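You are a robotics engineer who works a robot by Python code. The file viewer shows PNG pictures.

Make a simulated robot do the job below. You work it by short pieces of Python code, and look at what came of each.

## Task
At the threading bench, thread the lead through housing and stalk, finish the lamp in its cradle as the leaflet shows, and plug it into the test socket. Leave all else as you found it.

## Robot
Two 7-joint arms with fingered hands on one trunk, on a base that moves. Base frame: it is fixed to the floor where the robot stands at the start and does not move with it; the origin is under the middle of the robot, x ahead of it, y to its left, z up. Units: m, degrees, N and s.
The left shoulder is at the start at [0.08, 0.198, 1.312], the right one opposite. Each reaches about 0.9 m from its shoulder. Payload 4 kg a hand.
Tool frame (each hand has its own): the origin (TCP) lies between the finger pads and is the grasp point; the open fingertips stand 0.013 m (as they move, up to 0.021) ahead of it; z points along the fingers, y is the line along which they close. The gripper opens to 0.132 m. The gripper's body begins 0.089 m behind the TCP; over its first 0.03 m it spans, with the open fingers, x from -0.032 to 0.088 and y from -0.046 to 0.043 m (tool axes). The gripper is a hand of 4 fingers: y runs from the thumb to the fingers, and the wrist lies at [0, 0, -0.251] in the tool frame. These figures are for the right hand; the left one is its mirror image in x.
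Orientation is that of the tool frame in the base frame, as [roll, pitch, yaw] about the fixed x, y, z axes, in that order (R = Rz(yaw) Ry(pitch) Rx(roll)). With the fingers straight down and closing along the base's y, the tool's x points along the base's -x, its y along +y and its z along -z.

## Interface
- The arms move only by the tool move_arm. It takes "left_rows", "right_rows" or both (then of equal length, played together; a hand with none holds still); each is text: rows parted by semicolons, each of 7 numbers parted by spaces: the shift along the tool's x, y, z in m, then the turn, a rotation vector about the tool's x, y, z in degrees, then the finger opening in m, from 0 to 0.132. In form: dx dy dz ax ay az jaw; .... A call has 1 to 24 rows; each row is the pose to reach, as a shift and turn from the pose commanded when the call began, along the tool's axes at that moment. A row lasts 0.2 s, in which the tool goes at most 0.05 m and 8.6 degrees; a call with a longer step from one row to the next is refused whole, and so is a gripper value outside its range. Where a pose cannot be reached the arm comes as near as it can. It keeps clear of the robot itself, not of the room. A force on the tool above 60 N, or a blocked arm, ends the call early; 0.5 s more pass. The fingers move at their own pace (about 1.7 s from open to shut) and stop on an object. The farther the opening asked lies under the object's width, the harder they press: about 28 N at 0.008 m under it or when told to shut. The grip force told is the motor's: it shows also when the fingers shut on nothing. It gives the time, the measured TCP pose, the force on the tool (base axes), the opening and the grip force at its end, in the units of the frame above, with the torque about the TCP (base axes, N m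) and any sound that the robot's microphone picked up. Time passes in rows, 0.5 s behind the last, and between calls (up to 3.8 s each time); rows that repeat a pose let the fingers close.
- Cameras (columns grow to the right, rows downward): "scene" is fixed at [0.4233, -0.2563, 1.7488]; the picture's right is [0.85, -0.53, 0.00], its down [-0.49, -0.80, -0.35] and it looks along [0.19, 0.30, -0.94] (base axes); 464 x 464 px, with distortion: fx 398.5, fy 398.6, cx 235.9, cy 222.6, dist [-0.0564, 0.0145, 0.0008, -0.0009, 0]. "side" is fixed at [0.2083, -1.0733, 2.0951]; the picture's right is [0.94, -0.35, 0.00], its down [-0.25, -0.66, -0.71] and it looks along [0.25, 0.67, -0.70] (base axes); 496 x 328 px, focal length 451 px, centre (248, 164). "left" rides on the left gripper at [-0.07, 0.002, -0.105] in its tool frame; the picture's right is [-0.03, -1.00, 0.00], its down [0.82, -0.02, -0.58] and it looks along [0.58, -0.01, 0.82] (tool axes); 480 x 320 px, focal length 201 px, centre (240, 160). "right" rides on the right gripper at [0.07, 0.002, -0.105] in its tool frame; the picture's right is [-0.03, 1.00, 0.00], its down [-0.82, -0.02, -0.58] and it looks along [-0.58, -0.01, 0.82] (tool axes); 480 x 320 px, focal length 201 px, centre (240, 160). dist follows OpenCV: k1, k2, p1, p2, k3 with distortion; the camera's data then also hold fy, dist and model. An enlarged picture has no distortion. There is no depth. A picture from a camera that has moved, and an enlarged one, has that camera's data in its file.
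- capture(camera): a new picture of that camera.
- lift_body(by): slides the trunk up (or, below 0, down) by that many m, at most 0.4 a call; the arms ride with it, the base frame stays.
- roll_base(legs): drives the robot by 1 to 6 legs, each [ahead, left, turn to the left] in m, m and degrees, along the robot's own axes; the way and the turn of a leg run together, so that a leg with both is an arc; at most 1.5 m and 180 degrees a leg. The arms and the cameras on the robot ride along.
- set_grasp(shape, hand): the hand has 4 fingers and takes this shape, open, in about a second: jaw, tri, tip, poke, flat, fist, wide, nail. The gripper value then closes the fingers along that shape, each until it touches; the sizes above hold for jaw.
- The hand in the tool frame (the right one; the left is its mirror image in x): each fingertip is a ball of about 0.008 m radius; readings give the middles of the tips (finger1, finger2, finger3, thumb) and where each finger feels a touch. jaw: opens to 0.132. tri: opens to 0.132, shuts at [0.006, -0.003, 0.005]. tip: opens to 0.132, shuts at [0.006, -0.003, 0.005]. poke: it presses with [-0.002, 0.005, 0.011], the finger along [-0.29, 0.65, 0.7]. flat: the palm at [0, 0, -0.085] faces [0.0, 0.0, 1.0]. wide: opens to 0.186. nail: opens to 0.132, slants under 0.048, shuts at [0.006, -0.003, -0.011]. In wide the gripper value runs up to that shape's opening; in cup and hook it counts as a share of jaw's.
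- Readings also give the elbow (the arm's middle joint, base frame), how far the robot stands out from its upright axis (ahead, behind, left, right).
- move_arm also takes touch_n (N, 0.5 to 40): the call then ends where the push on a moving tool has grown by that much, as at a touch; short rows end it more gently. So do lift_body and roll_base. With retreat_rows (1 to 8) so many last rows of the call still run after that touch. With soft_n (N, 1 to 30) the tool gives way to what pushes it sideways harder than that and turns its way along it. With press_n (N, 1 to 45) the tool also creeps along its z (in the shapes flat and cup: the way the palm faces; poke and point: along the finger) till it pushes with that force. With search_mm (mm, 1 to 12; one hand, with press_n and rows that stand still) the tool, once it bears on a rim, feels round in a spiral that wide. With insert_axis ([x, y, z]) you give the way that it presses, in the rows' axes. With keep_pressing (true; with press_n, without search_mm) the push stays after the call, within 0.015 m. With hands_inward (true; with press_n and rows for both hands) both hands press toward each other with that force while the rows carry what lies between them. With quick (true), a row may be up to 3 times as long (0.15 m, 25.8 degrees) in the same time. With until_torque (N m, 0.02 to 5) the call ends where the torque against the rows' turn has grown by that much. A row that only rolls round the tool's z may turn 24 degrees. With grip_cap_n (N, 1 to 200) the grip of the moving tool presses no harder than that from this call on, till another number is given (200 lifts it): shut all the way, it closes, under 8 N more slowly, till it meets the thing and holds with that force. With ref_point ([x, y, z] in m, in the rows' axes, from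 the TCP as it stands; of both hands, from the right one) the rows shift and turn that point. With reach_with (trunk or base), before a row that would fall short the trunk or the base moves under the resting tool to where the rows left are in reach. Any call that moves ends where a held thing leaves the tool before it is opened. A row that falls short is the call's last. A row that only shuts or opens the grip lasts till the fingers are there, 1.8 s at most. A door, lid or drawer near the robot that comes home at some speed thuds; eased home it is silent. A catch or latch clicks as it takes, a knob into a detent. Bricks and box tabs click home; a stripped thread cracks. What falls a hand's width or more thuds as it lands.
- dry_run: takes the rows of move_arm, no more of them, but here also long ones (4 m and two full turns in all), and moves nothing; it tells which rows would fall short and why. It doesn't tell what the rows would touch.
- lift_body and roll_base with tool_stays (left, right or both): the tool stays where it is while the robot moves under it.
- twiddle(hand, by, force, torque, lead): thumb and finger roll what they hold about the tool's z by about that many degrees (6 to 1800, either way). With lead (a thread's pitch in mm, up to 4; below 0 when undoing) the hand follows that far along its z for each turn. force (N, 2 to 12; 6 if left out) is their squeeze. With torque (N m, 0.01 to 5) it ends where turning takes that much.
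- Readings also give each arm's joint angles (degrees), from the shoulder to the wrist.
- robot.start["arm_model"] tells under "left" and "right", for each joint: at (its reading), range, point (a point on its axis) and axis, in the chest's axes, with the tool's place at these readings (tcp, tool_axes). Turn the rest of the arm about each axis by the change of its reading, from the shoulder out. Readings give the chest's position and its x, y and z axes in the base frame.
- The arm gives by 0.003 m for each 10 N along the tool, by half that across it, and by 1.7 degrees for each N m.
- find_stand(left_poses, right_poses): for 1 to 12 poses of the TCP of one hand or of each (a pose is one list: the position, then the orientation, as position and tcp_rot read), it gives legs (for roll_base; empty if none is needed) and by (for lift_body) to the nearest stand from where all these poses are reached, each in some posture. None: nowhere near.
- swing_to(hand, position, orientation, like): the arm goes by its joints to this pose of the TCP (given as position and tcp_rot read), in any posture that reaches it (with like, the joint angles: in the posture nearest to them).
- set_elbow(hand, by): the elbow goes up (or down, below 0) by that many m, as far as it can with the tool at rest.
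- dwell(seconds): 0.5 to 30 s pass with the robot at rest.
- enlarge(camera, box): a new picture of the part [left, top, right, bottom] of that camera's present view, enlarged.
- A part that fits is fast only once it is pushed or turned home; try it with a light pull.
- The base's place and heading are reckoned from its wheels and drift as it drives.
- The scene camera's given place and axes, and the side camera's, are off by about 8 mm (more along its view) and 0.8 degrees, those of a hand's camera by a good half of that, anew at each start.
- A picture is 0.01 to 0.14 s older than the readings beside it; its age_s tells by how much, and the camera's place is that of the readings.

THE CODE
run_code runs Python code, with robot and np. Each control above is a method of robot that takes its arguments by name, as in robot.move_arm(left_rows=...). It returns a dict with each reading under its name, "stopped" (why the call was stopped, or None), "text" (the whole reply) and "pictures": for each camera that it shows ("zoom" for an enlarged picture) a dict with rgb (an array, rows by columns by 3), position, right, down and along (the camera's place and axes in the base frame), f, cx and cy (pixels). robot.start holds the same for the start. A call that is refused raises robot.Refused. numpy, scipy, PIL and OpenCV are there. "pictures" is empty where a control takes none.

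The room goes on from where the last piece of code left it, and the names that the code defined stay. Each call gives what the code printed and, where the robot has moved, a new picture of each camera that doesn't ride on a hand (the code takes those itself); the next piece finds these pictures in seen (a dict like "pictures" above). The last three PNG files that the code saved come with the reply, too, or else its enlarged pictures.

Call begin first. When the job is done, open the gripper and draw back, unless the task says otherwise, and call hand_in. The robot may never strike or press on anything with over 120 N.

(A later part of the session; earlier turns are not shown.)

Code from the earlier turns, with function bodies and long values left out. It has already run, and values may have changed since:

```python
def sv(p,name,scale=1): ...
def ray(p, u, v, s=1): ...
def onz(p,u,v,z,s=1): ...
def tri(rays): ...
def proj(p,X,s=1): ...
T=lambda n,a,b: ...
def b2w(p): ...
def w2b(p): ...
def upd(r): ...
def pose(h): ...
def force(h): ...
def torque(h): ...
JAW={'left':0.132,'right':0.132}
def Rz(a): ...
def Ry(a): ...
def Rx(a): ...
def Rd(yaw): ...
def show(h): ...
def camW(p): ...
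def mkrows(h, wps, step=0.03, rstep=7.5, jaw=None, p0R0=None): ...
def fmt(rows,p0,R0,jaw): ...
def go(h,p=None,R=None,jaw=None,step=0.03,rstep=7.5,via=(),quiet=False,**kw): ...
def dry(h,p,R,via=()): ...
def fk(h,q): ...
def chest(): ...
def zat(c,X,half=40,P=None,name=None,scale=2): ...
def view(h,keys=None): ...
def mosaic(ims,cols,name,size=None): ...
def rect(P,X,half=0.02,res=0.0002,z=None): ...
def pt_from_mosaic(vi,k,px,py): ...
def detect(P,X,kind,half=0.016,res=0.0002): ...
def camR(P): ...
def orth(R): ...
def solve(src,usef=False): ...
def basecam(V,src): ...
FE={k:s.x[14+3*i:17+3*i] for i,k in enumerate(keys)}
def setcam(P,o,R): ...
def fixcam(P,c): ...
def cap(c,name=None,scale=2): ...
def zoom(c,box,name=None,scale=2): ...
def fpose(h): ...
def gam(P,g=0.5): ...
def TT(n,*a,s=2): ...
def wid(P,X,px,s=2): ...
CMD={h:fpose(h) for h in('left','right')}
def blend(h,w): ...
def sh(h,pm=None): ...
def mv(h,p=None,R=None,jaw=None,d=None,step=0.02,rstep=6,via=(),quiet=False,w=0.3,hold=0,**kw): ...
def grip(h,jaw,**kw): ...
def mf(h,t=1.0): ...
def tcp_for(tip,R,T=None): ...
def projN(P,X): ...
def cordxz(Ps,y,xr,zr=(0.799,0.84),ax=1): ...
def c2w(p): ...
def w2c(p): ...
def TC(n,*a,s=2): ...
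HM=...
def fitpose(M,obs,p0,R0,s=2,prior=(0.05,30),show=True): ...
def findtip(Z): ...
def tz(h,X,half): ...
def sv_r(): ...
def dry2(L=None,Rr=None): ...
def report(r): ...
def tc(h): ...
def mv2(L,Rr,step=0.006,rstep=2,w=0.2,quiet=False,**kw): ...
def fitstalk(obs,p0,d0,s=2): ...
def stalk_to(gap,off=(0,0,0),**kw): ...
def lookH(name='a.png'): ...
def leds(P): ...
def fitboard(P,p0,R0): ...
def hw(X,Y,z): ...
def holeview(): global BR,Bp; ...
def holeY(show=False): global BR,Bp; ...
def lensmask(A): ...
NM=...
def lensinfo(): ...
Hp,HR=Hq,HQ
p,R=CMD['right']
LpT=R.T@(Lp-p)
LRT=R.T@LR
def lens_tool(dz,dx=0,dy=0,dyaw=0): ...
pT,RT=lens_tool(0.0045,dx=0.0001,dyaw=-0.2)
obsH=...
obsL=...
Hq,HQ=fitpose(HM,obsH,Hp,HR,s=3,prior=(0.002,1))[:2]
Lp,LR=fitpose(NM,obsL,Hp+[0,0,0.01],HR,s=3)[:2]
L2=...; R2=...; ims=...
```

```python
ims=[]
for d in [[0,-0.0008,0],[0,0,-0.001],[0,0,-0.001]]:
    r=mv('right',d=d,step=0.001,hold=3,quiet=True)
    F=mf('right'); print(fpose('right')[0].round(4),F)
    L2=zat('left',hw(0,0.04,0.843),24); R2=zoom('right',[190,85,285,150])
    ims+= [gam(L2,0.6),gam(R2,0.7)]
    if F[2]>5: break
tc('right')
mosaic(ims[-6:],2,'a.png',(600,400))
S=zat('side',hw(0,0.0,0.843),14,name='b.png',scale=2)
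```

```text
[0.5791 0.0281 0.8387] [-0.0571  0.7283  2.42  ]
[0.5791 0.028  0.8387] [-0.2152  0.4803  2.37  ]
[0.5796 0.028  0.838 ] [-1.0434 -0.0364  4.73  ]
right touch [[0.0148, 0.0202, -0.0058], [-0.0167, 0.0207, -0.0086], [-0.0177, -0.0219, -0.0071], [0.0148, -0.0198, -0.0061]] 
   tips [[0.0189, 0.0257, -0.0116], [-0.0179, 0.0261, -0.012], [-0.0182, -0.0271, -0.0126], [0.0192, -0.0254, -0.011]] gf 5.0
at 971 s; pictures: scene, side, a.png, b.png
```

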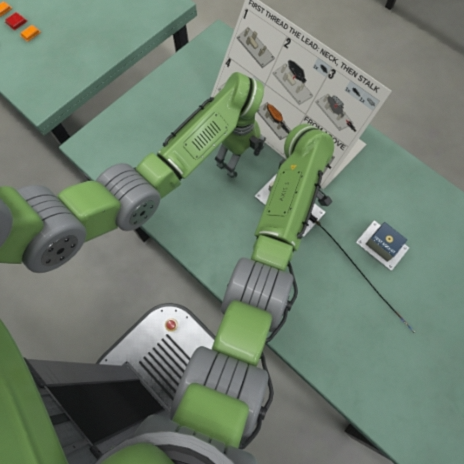

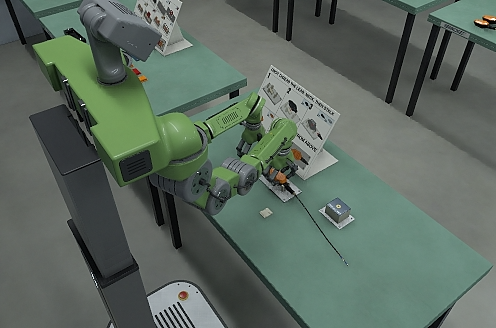

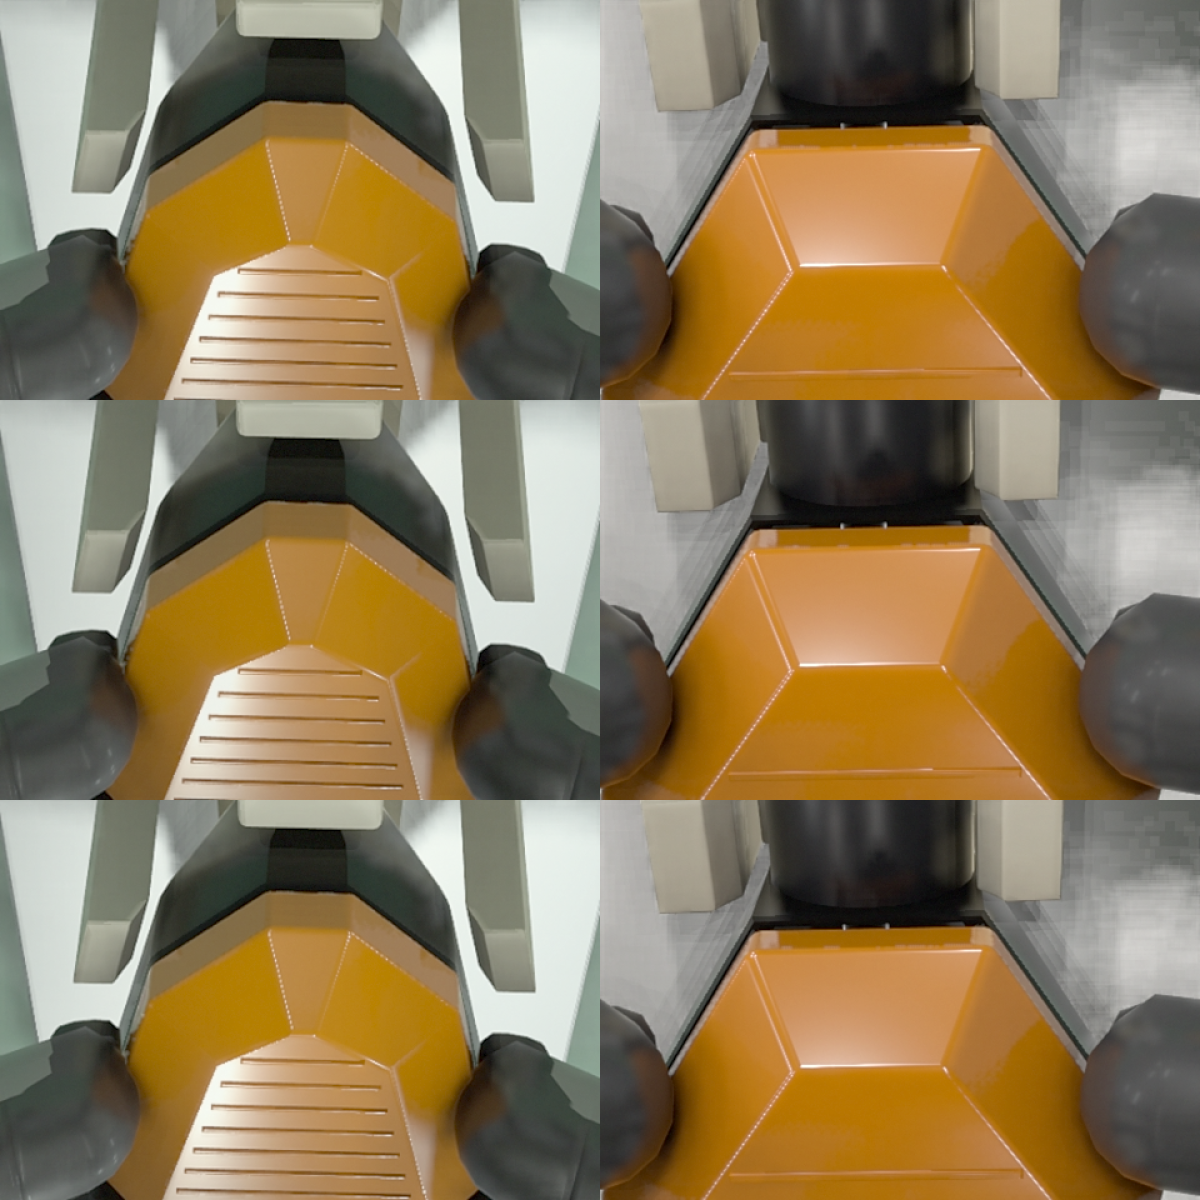

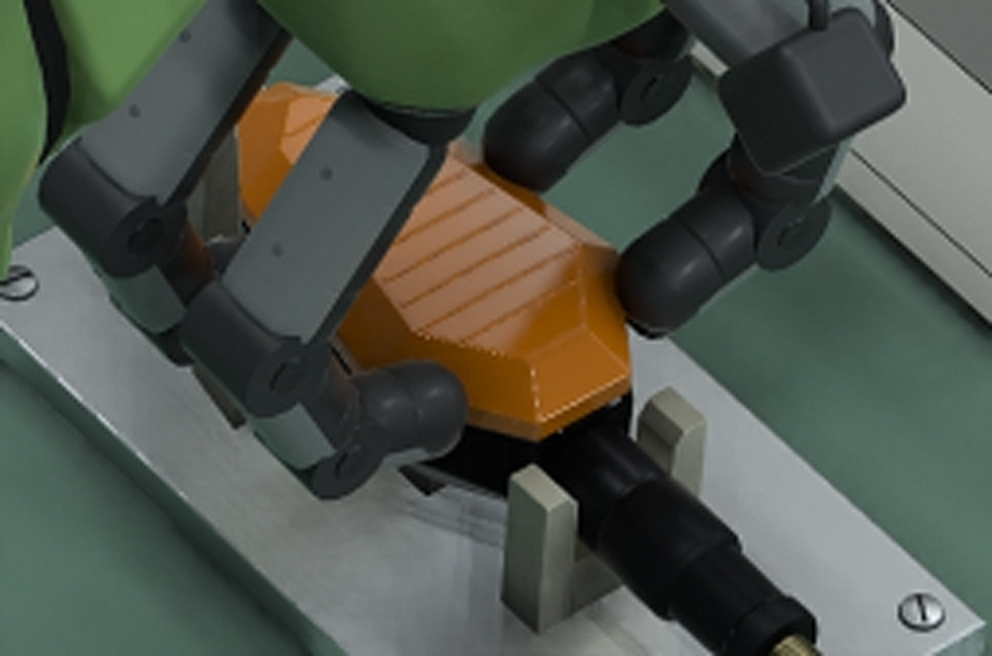

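```python
r=mv('right',d=[0,0.0005,0.0015],step=0.001,hold=2,quiet=True); print(mf('right'))
r=grip('right',0.047,hold=6); print(mf('right')); tc('right')
r=mv('right',d=[0,0,0.025],step=0.005,hold=1)
L2=zat('left',hw(0,0.04,0.843),24); R2=zat('right',hw(0,-0.015,0.843),32)
sv(gam(L2,0.6),'a.png',2); sv(gam(R2,0.6),'b.png',2)
S=zat('side',hw(0,0.01,0.843),16,name='c.png',scale=2)
```

```text
[ 0.0708 -1.4246  3.12  ]
right p [0.5789 0.0288 0.8384] z [ 0.007  0.019 -1.   ] x [ 0.006 -1.    -0.019] gap 0.0481 gf 0.1 F [ 0.2 -0.6 -0.3] q [-23, 29, 22, 38, 146, 108, -11]
[ 0.0691  0.1059 -0.13  ]
right touch None 
   tips [[0.0177, 0.0322, -0.0112], [-0.0181, 0.0318, -0.0107], [-0.0175, -0.0325, -0.0099], [0.0198, -0.0308, -0.0111]] gf 0.0
right p [0.5794 0.0293 0.8626] z [ 0.007  0.019 -1.   ] x [ 0.007 -1.    -0.019] gap 0.0481 gf 0.0 F [-1.2 -0.6  0.6] q [-23, 27, 26, 39, 143, 113, -14]
at 978 s; pictures: scene, side, a.png, b.png, c.png
```

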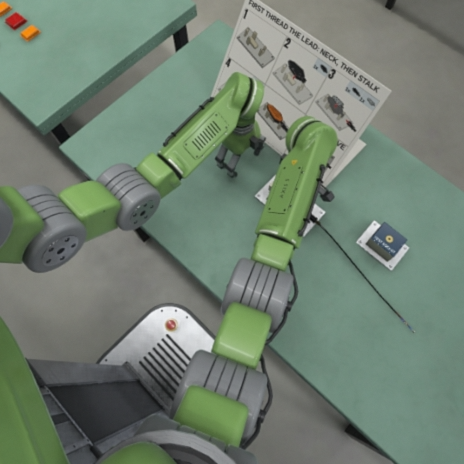

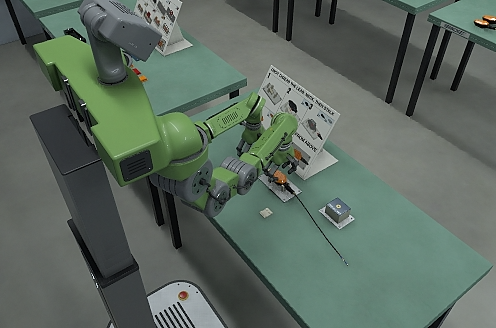

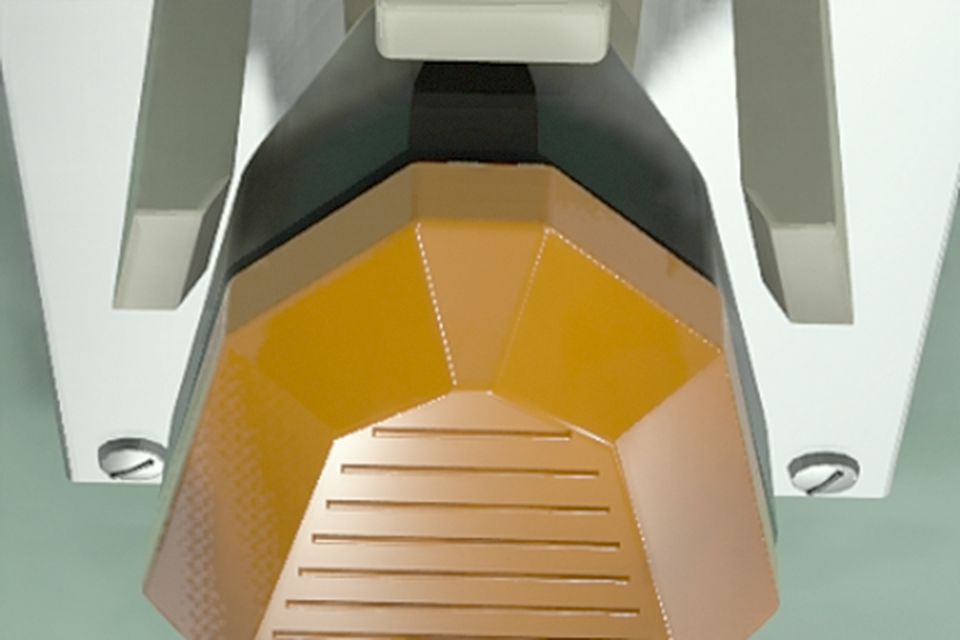

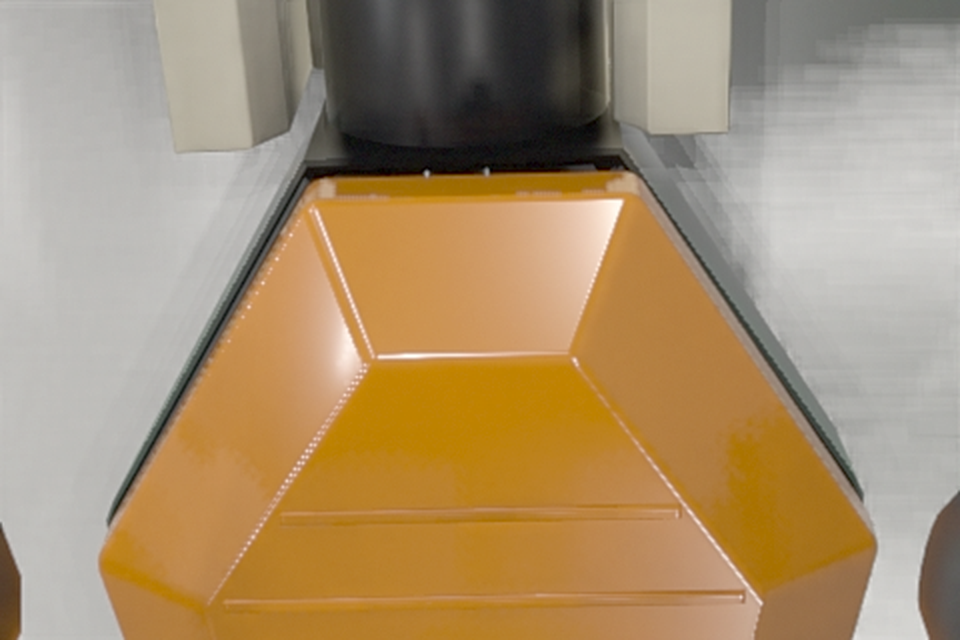

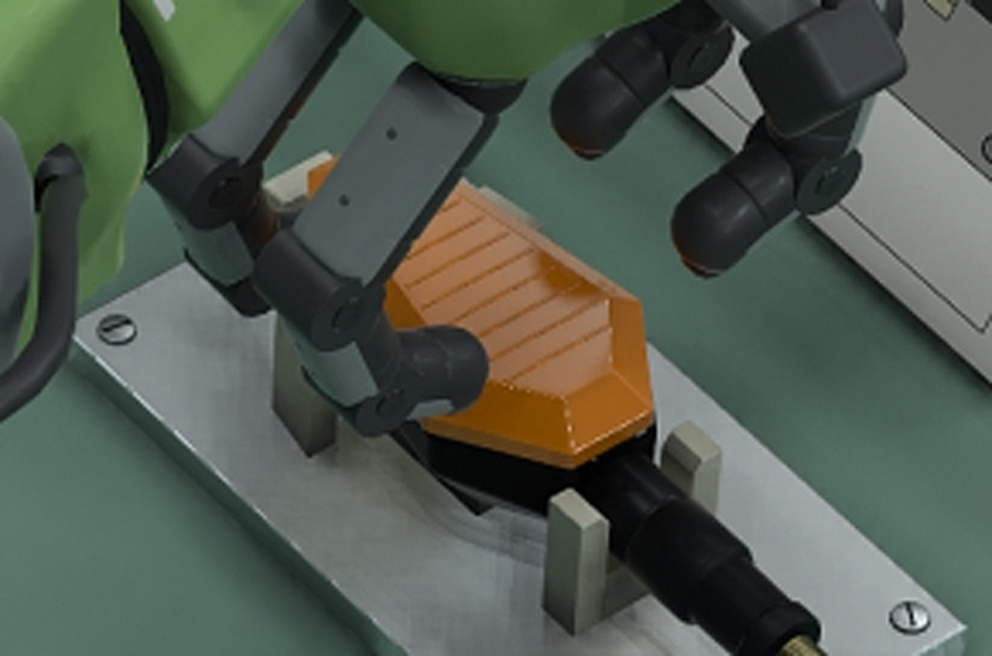

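```python
r=mv('right',d=[0,0,0.025],step=0.01)
rr=robot.set_grasp(shape='jaw',hand='right'); upd(rr); JAW['right']=0.132
r=grip('right',0.0,hold=10,grip_cap_n=25)
Rp=HR@Rd(90)
pt=Hp+HR@np.array([0,0.018,0.012+0.0145+0.005])
r=mv('right',pt,Rp,step=0.006,hold=2); tc('right')
def heard(r): return [l for l in r['text'].split('\n') if 'heard' in l.lower() or 'sound' in l.lower()]
for f in [3,8,14]:
    r=mv('right',d=[0,0,0],hold=8,press_n=f)
    print(f,mf('right'),heard(r))
    if heard(r): break
tc('right')
L2=zat('left',hw(0,0.04,0.843),24); R2=zat('right',hw(0,-0.015,0.843),32)
sv(gam(L2,0.6),'a.png',2); sv(gam(R2,0.6),'b.png',2)
```

```text
right p [0.5788 0.0291 0.8876] z [ 0.007  0.02  -1.   ] x [ 0.007 -1.    -0.019] gap 0.0481 gf 0.1 F [ 0.3 -0.2 -0.4] q [-23, 26, 31, 40, 140, 119, -16]
right p [0.5791 0.0292 0.8876] z [ 0.007  0.019 -1.   ] x [ 0.007 -1.    -0.019] gap 0.0003 gf 24.7 F [-0.1  0.1  0. ] q [-23, 26, 31, 40, 140, 119, -16]
right p [0.5802 0.0399 0.8745] z [-0.008  0.017 -1.   ] x [ 0.016 -1.    -0.017] gap 0.0003 gf 24.7 F [-0.4  0.1 -0.2] q [-24, 29, 26, 37, 142, 115, -14]
right touch None 
   tips [[0.018, 0.0051, 0.0049], [-0.0181, 0.005, 0.0036], [-0.0183, -0.004, 0.0036], [0.0187, -0.0051, 0.0039]] gf 24.7
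  > heard: snap
right p [0.5804 0.0407 0.8656] z [-0.006  0.016 -1.   ] x [ 0.016 -1.    -0.016] gap 0.0003 gf 25.3 F [-0.3 -0.8  3.5] q [-24, 30, 25, 37, 143, 113, -13]
3 [-1.0243 -1.1063  3.43  ] ['heard: snap']
right touch None 
   tips [[0.018, 0.0051, 0.0049], [-0.0181, 0.005, 0.0036], [-0.0183, -0.004, 0.0036], [0.0187, -0.0051, 0.0039]] gf 24.9
at 991 s; pictures: scene, side, a.png, b.png
```

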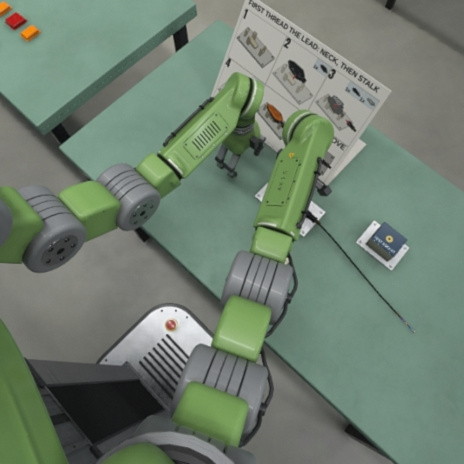

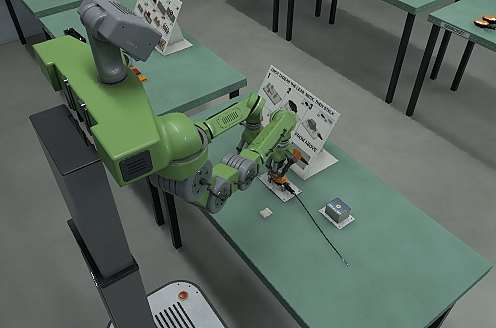

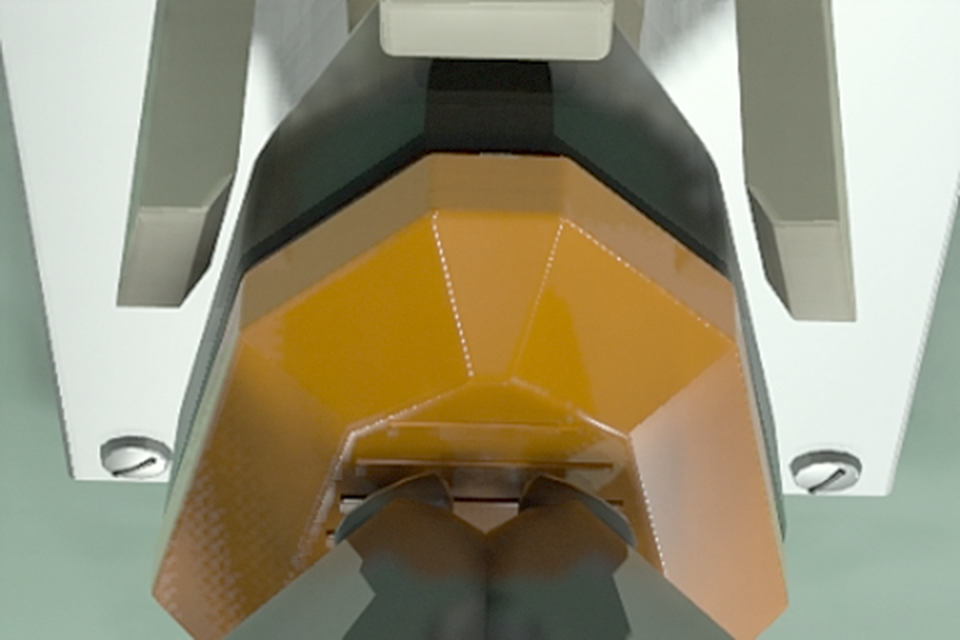

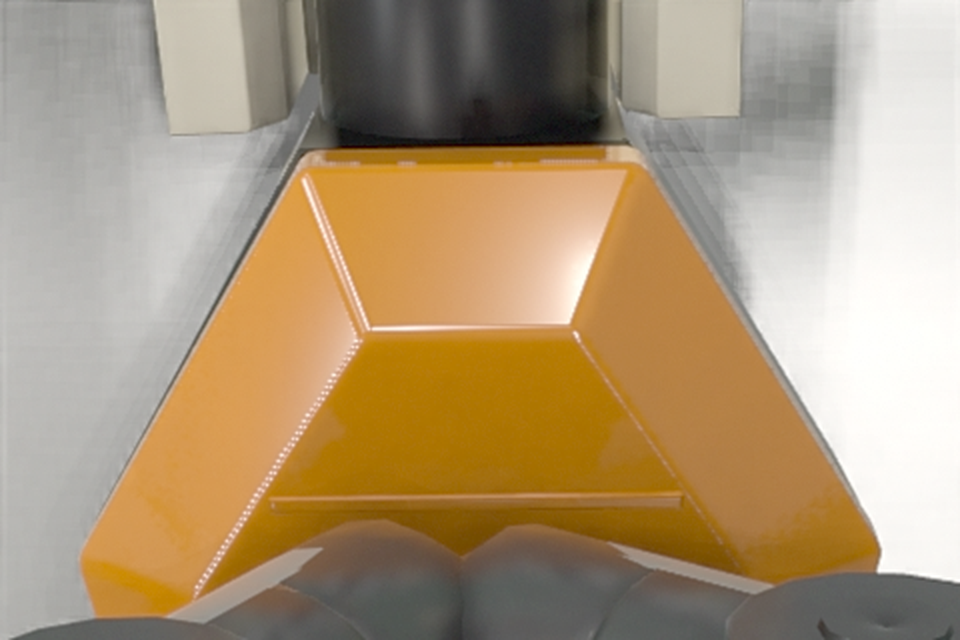

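```python
p0=fpose('right')[0]
r=mv('right',d=[0,0,-0.003],step=0.001,hold=4); print(mf('right'),heard(r))
r=mv('right',d=[0,0,0.008],step=0.002,hold=1)
r=mv('right',d=[0,0,0.02],step=0.008,hold=1)
r=mv('right',[0.58,-0.13,0.875],Rd(91),jaw=0.07,hold=3)
L2=zat('left',hw(0,0.04,0.843),24); R2=zat('right',hw(0,-0.015,0.843),30)
sv(gam(L2,0.6),'a.png',2); sv(gam(R2,0.6),'b.png',2)
S=zat('side',hw(0,0.0,0.843),22,name='c.png',scale=2)
```

```text
right p [0.5818 0.0406 0.8663] z [-0.003  0.015 -1.   ] x [ 0.016 -1.    -0.015] gap 0.0003 gf 25.0 F [-1.5 -0.   9.2] q [-24, 31, 24, 37, 143, 113, -13]
[-1.3381 -0.7655  8.5   ] []
right p [0.5802 0.0407 0.8694] z [-0.007  0.018 -1.   ] x [ 0.016 -1.    -0.018] gap 0.0003 gf 24.9 F [ 0.2 -0.8  0.2] q [-24, 30, 25, 37, 143, 114, -14]
right p [0.5807 0.0408 0.8906] z [-0.006  0.018 -1.   ] x [ 0.016 -1.    -0.018] gap 0.0003 gf 25.0 F [ 0.3 -0.3  0.4] q [-24, 29, 29, 38, 140, 119, -16]
right p [ 0.5801 -0.1305  0.8734] z [-0.001  0.002 -1.   ] x [ 0.017 -1.    -0.002] gap 0.0692 gf 0.0 F [-0.4  0.7  0.8] q [-7, 13, 39, 46, 137, 123, -36]
at 999 s; pictures: scene, side, a.png, b.png, c.png
```

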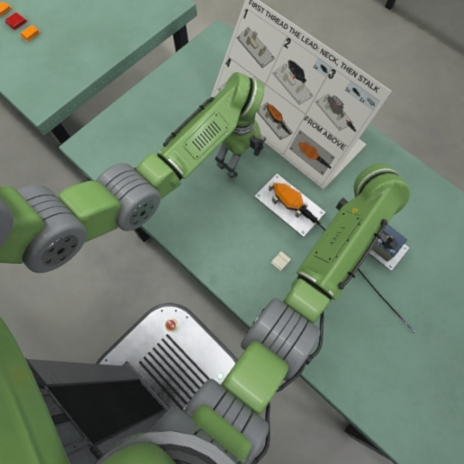

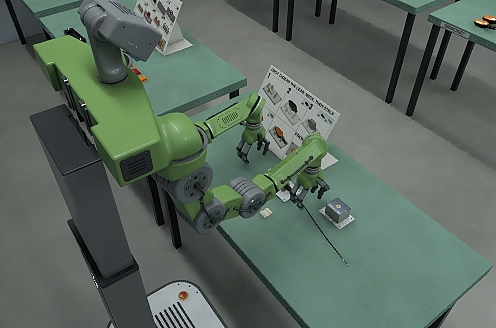

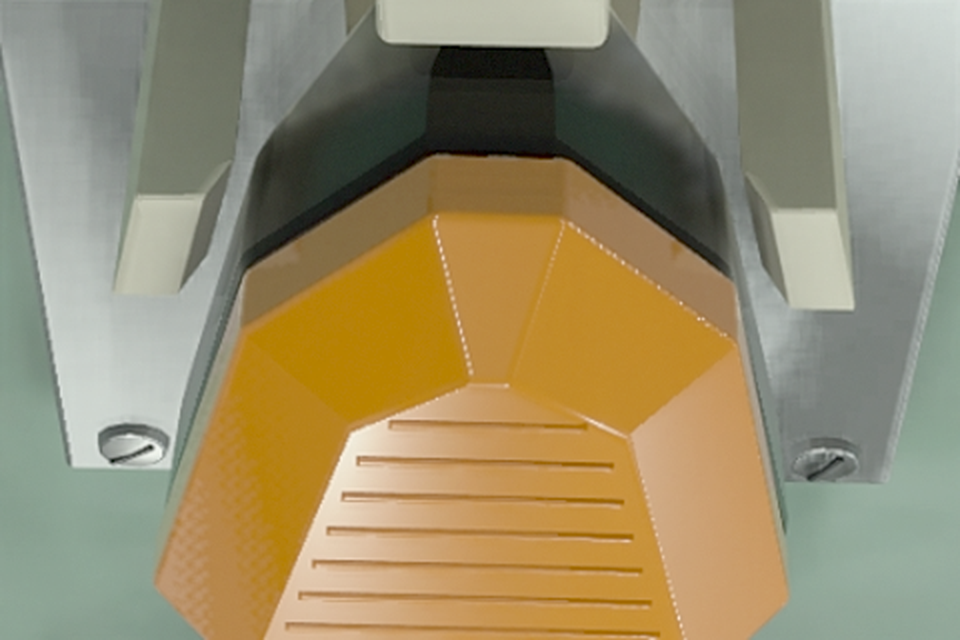

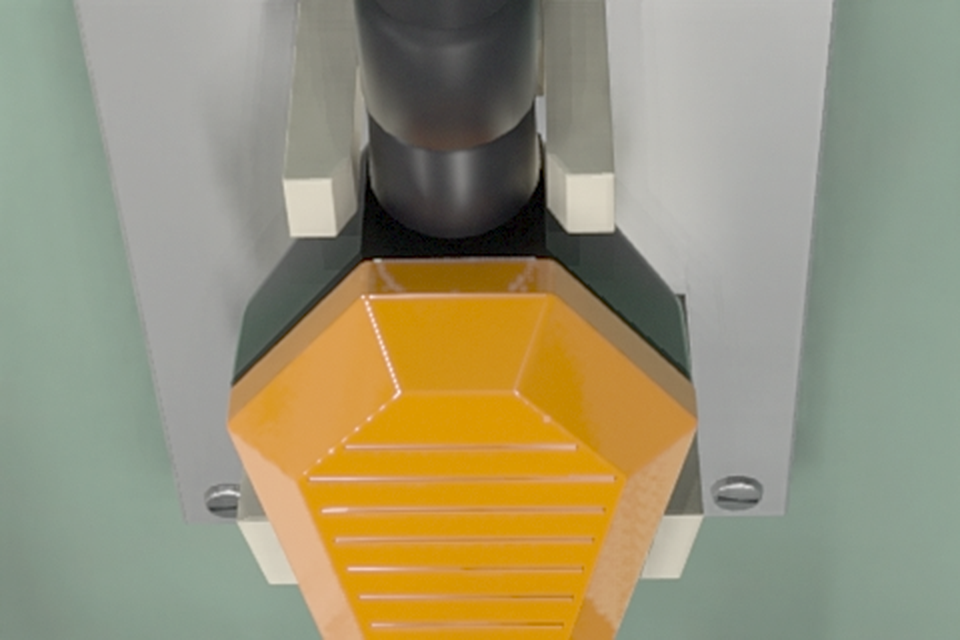

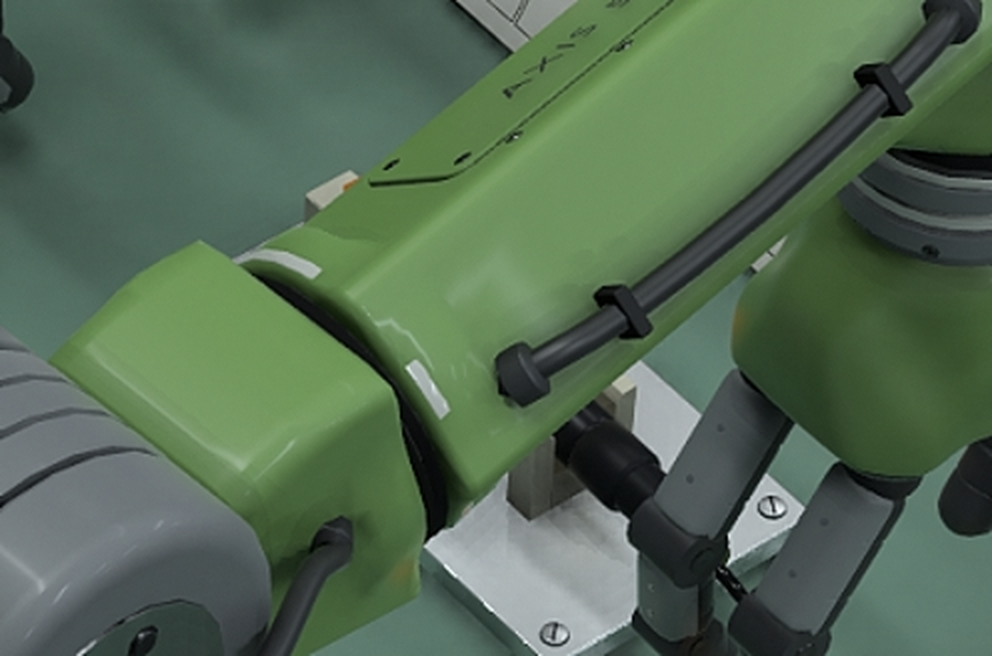

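```python
r=mv('right',[0.582,-0.055,0.868],Rd(91),hold=3)
M1=zat('right',[0.582,-0.088,0.828],32); sv(gam(M1,0.45),'a.png',3)
M2=zat('right',[0.582,-0.075,0.830],16); sv(gam(M2,0.45),'b.png',3)
A=cap('right','c.png',2)
```

```text
right p [ 0.5824 -0.0567  0.8686] z [-0.003 -0.001 -1.   ] x [ 0.025 -1.     0.001] gap 0.0692 gf 0.0 F [-0.2 -0.1  0.1] q [-15, 19, 34, 43, 138, 120, -27]
at 1000 s; pictures: scene, side, a.png, b.png, c.png
```

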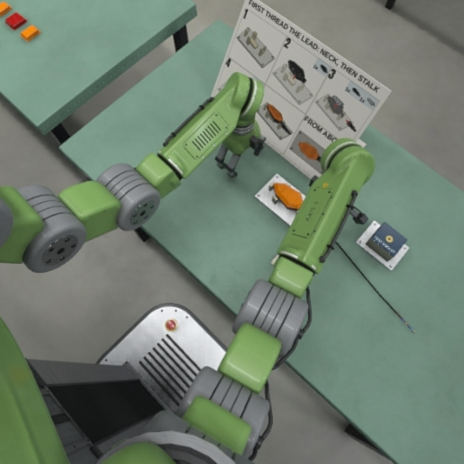

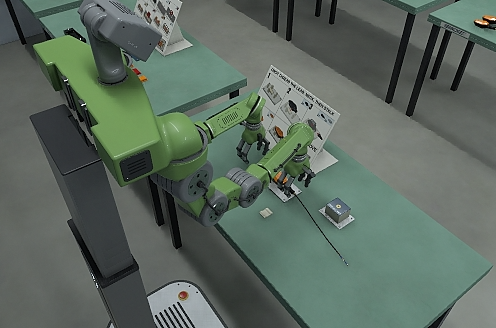

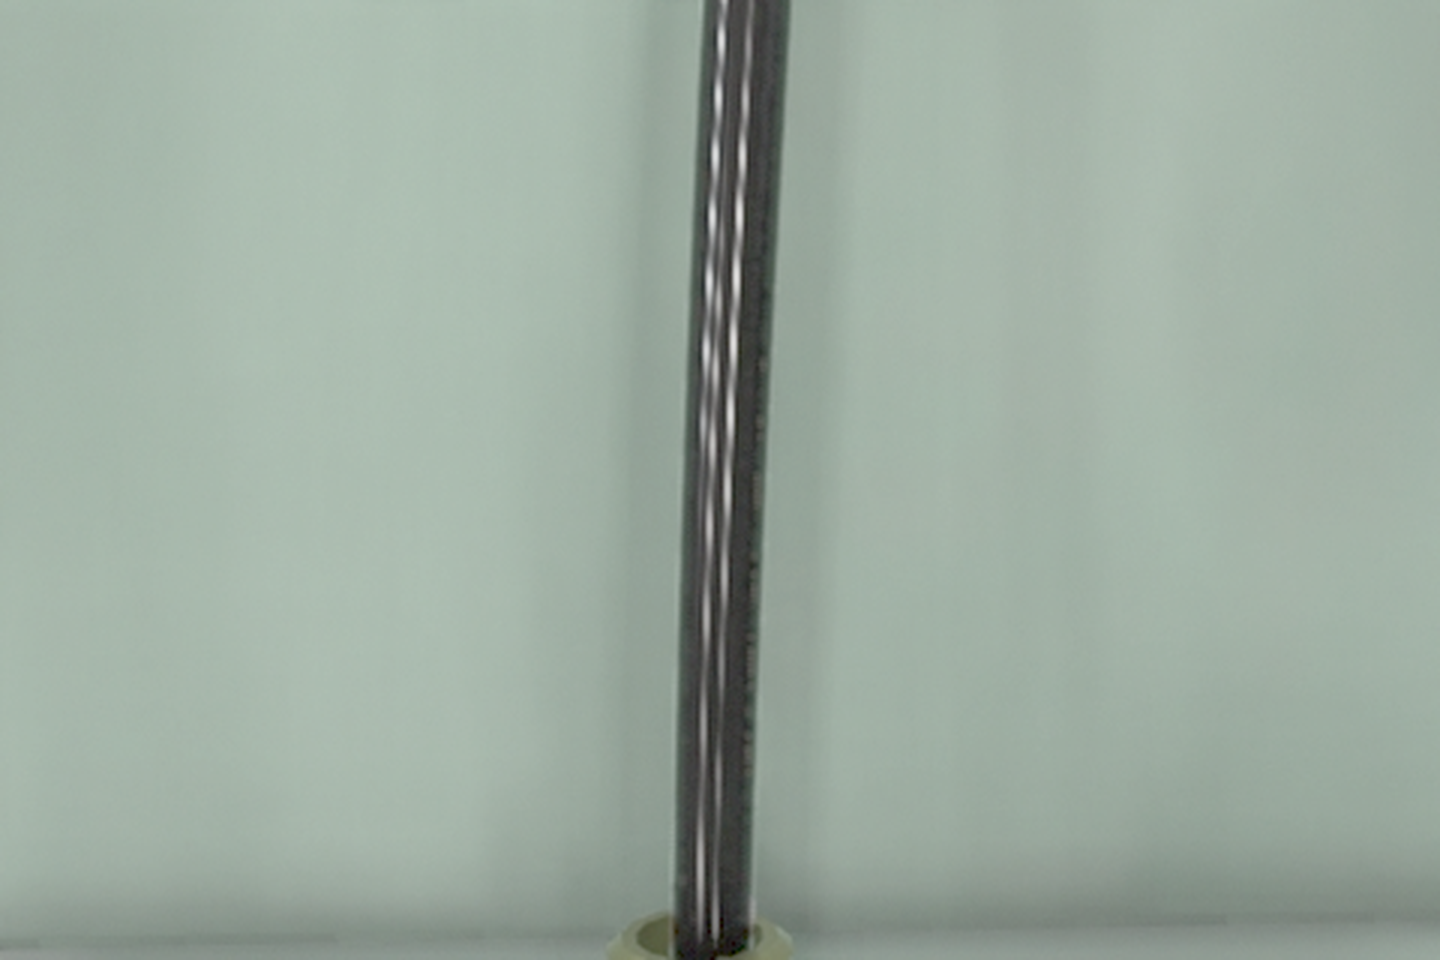

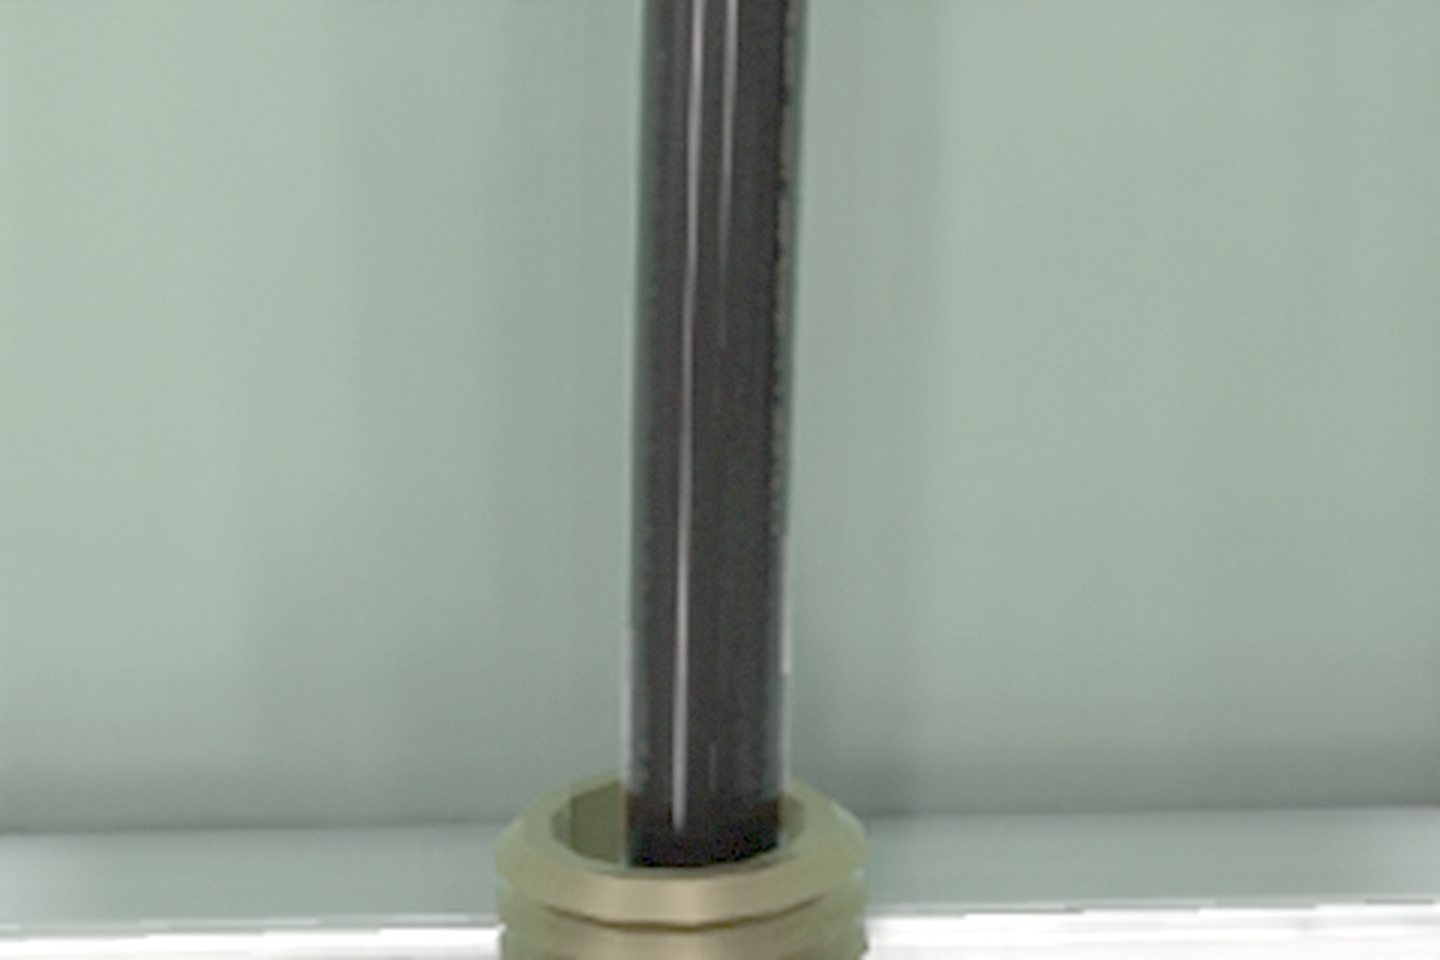

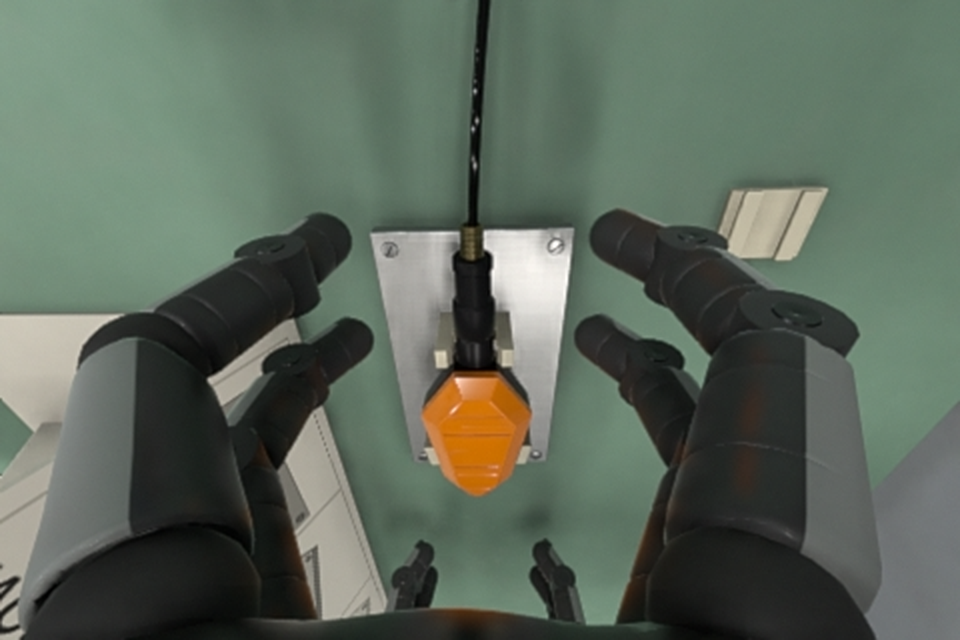

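```python
StalkEnd0=onz(M2,680,840,0.831,3); print(StalkEnd0)
r=mv('right',[0.60,-0.15,0.91],Rd(90))
sk=np.array(FE['sock'])
r=mv('right',[sk[0],sk[1]+0.045,0.885],Rd(90),hold=3)
K1=zat('right',sk,22); sv(gam(K1,0.7),'a.png',2)
r=mv('right',[sk[0],sk[1]-0.04,0.885],Rd(90),hold=3)
K2=zat('right',sk,16); sv(gam(K2,0.7),'b.png',2)
r=mv('right',[0.55,-0.335,0.885],Rd(80))
r=mv('right',[0.55,-0.335,0.86],Rd(80),hold=3)
G1=zoom('right',[150,0,330,150]); sv(gam(G1,0.7),'c.png',3)
```

```text
[ 0.5832 -0.0665  0.831 ]
right p [ 0.5998 -0.1508  0.9098] z [-0.003  0.002 -1.   ] x [ 0.007 -1.    -0.002] gap 0.0692 gf 0.0 F [-0.3  0.5 -0.4] q [-4, 17, 41, 42, 134, 128, -41]
right p [ 0.661  -0.1664  0.8833] z [ 0.    -0.002 -1.   ] x [ 0.    -1.     0.002] gap 0.0693 gf 0.0 F [ 0.1  1.  -0.2] q [-2, 41, 19, 30, 144, 110, -32]
right p [ 0.6601 -0.2502  0.8831] z [-0.    -0.001 -1.   ] x [ 0.001 -1.     0.001] gap 0.0693 gf 0.0 F [ 0.5 -0.3 -0.2] q [5, 41, 20, 29, 144, 110, -40]
right p [ 0.5491 -0.3359  0.8851] z [ 0.    -0.003 -1.   ] x [-0.175 -0.985  0.003] gap 0.0693 gf 0.1 F [-0.2  0.3 -0.7] q [16, 8, 44, 48, 134, 127, -51]
right p [ 0.5492 -0.3356  0.8609] z [-0. -0. -1.] x [-0.174 -0.985  0.   ] gap 0.0693 gf 0.1 F [-1.4  0.4  0. ] q [16, 9, 40, 48, 137, 122, -48]
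at 1010 s; pictures: scene, side, a.png, b.png, c.png
```

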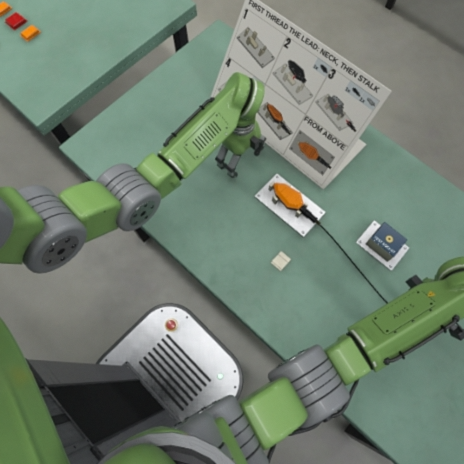

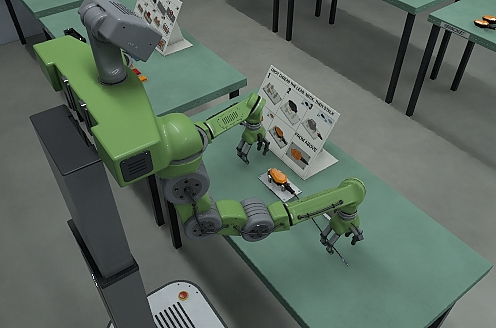

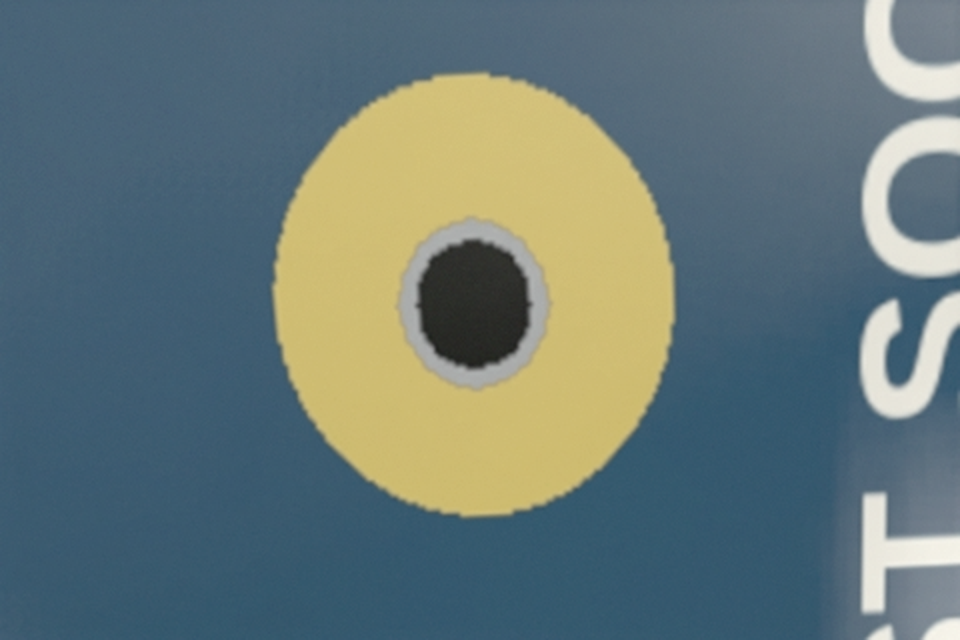

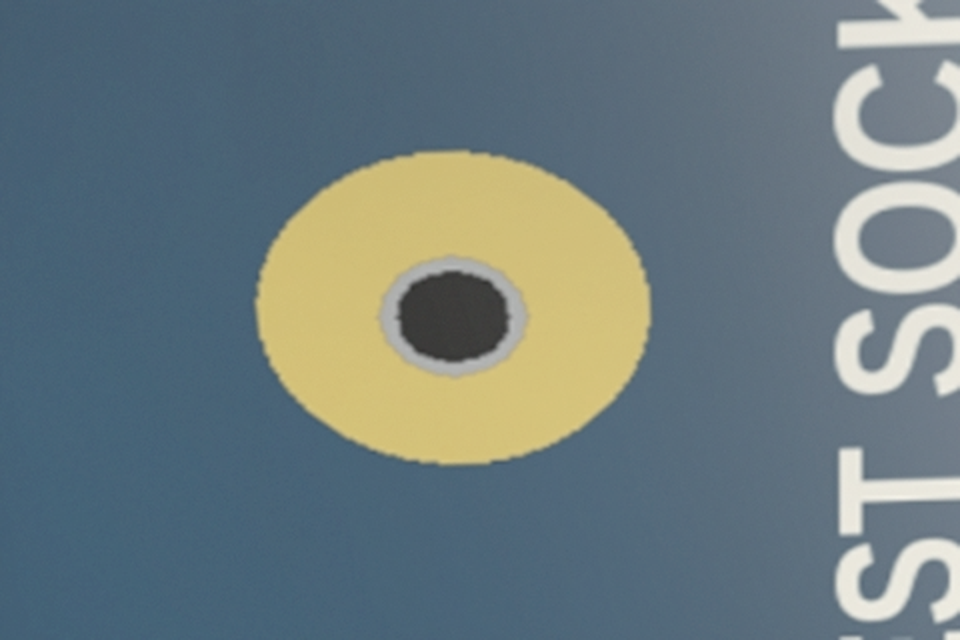

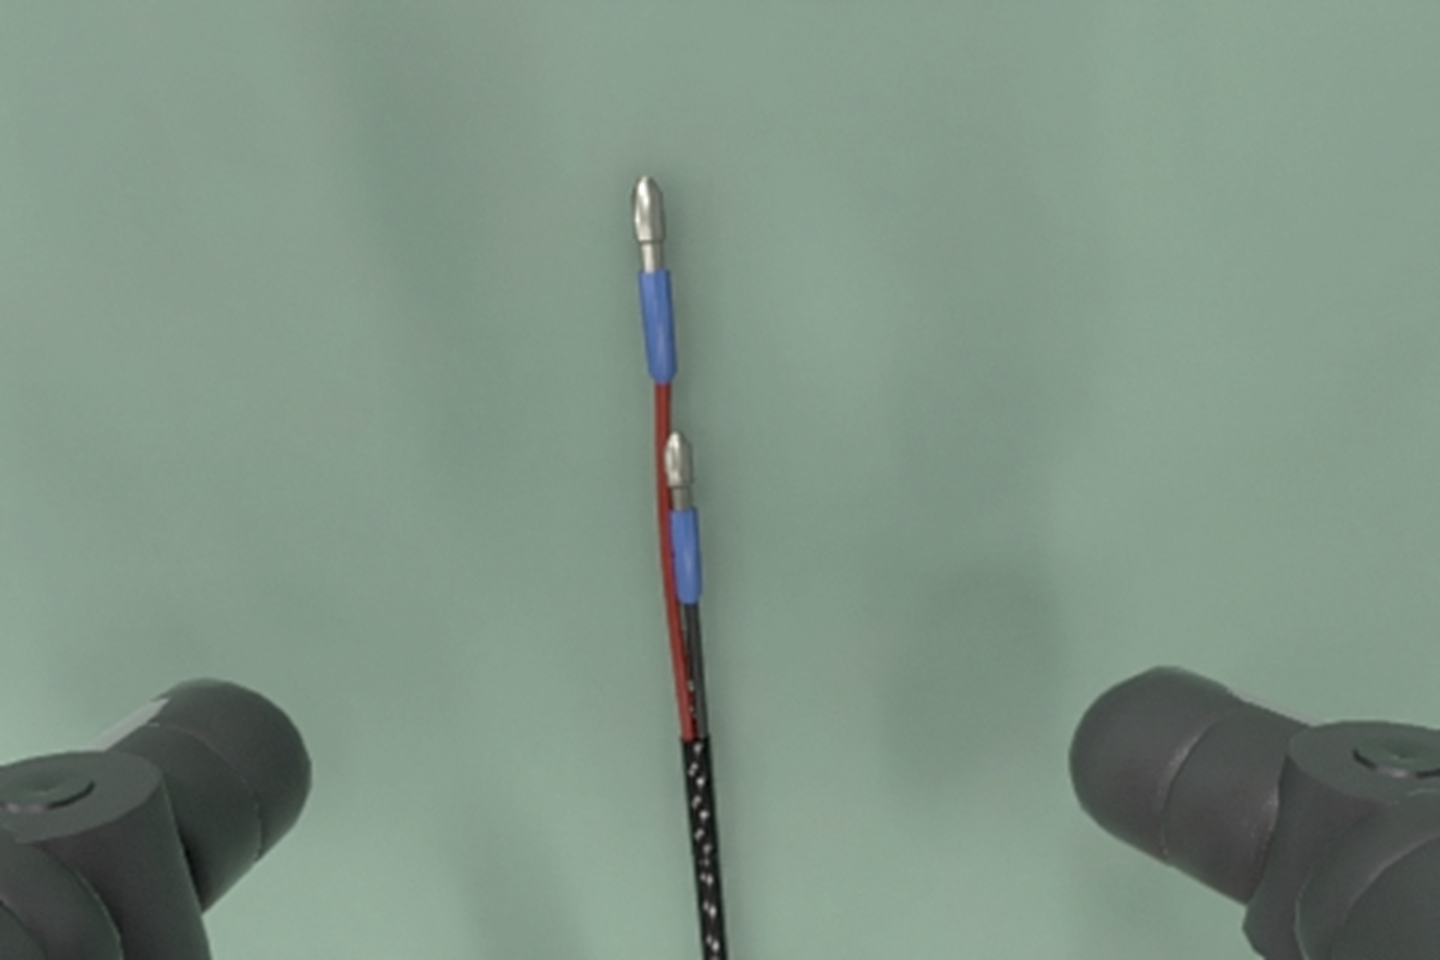

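```python
SK=TT('sock',(K1,474,303),(K2,454,316),s=2)
print('dia',np.linalg.norm(onz(K1,419,303,SK[2],2)-onz(K1,530,303,SK[2],2)))
tip0=onz(G1,646,177,0.802,3); sl0=onz(G1,695,740,0.802,3); s2=onz(G1,714,955,0.802,3); b2=onz(G1,676,432,0.802,3)
print(tip0,sl0,s2,b2,np.linalg.norm(tip0-sl0))
dpl=(tip0-sl0)/np.linalg.norm(tip0-sl0); print(dpl,np.degrees(np.arctan2(-dpl[1],-dpl[0])))
print(np.linalg.norm(tip0-StalkEnd0))
def Rh(head,up):
    # hand horizontal pointing at heading 'head'; up=+1: tool x up (right camera on top)
    z=np.array([np.cos(np.radians(head)),np.sin(np.radians(head)),0.]); x=np.array([0,0,up*1.]); return np.stack([x,np.cross(z,x),z],1)
import io,contextlib
for up in (1,-1):
    for head in (30,50,70,90):
        R=Rh(head,up); p=SK+np.array([0,0,0.0])-R@np.array([-0.094*up,0,0.012])
        f=io.StringIO()
        with contextlib.redirect_stdout(f): o=dry('right',p,R)
        print(up,head,p.round(3),o['text'].split('\nright fingertips')[0][:300])
```

```text
sock [ 0.6619 -0.2125  0.8502] [0.3 0.3]
dia 0.004694237409581207
[ 0.5426 -0.397   0.802 ] [ 0.5505 -0.3343  0.802 ] [ 0.5547 -0.3004  0.802 ] [ 0.5448 -0.3721  0.802 ] 0.06315419275735819
[-0.125  -0.9922  0.    ] 82.82093226312901
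0.3342653370286158
1 30 [ 0.652 -0.218  0.944] right hand would fall short: row 1 (row 1: joint 5 at its end (1 is at the shoulder); short by 0.088 m and 72.0 degrees; another posture of the arm reaches the last pose; with reach_with the robot looks for a place from which the rows are in reach)
1 50 [ 0.654 -0.222  0.944] right hand would fall short: row 1 (row 1: joint 5 at its end (1 is at the shoulder); short by 0.11 m and 100.0 degrees; another posture of the arm reaches the last pose; with reach_with the robot looks for a place from which the rows are in reach)
1 70 [ 0.658 -0.224  0.944] right hand would fall short: row 1 (row 1: joint 5 at its end (1 is at the shoulder); short by 0.126 m and 123.0 degrees; the last pose is in reach with the trunk moved by -0.2 m; with reach_with the robot looks for a place from which the rows are in reach)
1 90 [ 0.662 -0.224  0.944] right hand would fall short: row 1 (row 1: the arm is stretched; short by 0.145 m and 140.0 degrees; the last pose is in reach with the trunk moved by -0.35 m; with reach_with the robot looks for a place from which the rows are in reach)
-1 30 [ 0.652 -0.218  0.944] right hand would fall short: row 1 (row 1: joint 5 at its end (1 is at the shoulder); short by 0.126 m and 72.0 degrees; another posture of the arm reaches the last pose; with reach_with the robot looks for a place from which the rows are in reach)
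-1 50 [ 0.654 -0.222  0.944] right hand would fall short: row 1 (row 1: joint 5 at its end (1 is at the shoulder); short by 0.121 m and 65.0 degrees; another posture of the arm reaches the last pose; with reach_with the robot looks for a place from which the rows are in reach)
-1 70 [ 0.658 -0.224  0.944] right hand would fall short: row 1 (row 1: joint 5 at its end (1 is at the shoulder); short by 0.117 m and 60.0 degrees; the last pose is in reach with the trunk moved by -0.2 m; with reach_with the robot looks for a place from which the rows are in reach)
-1 90 [ 0.662 -0.224  0.944] right hand would fall short: row 1 (row 1: joint 5 at its end (1 is at the shoulder); short by 0.111 m and 56.0 degrees; the last pose is in reach with the trunk moved by -0.35 m; with reach_with the robot looks for a place from which the rows are in reach)
at 1010 s; pictures: scene, side
```

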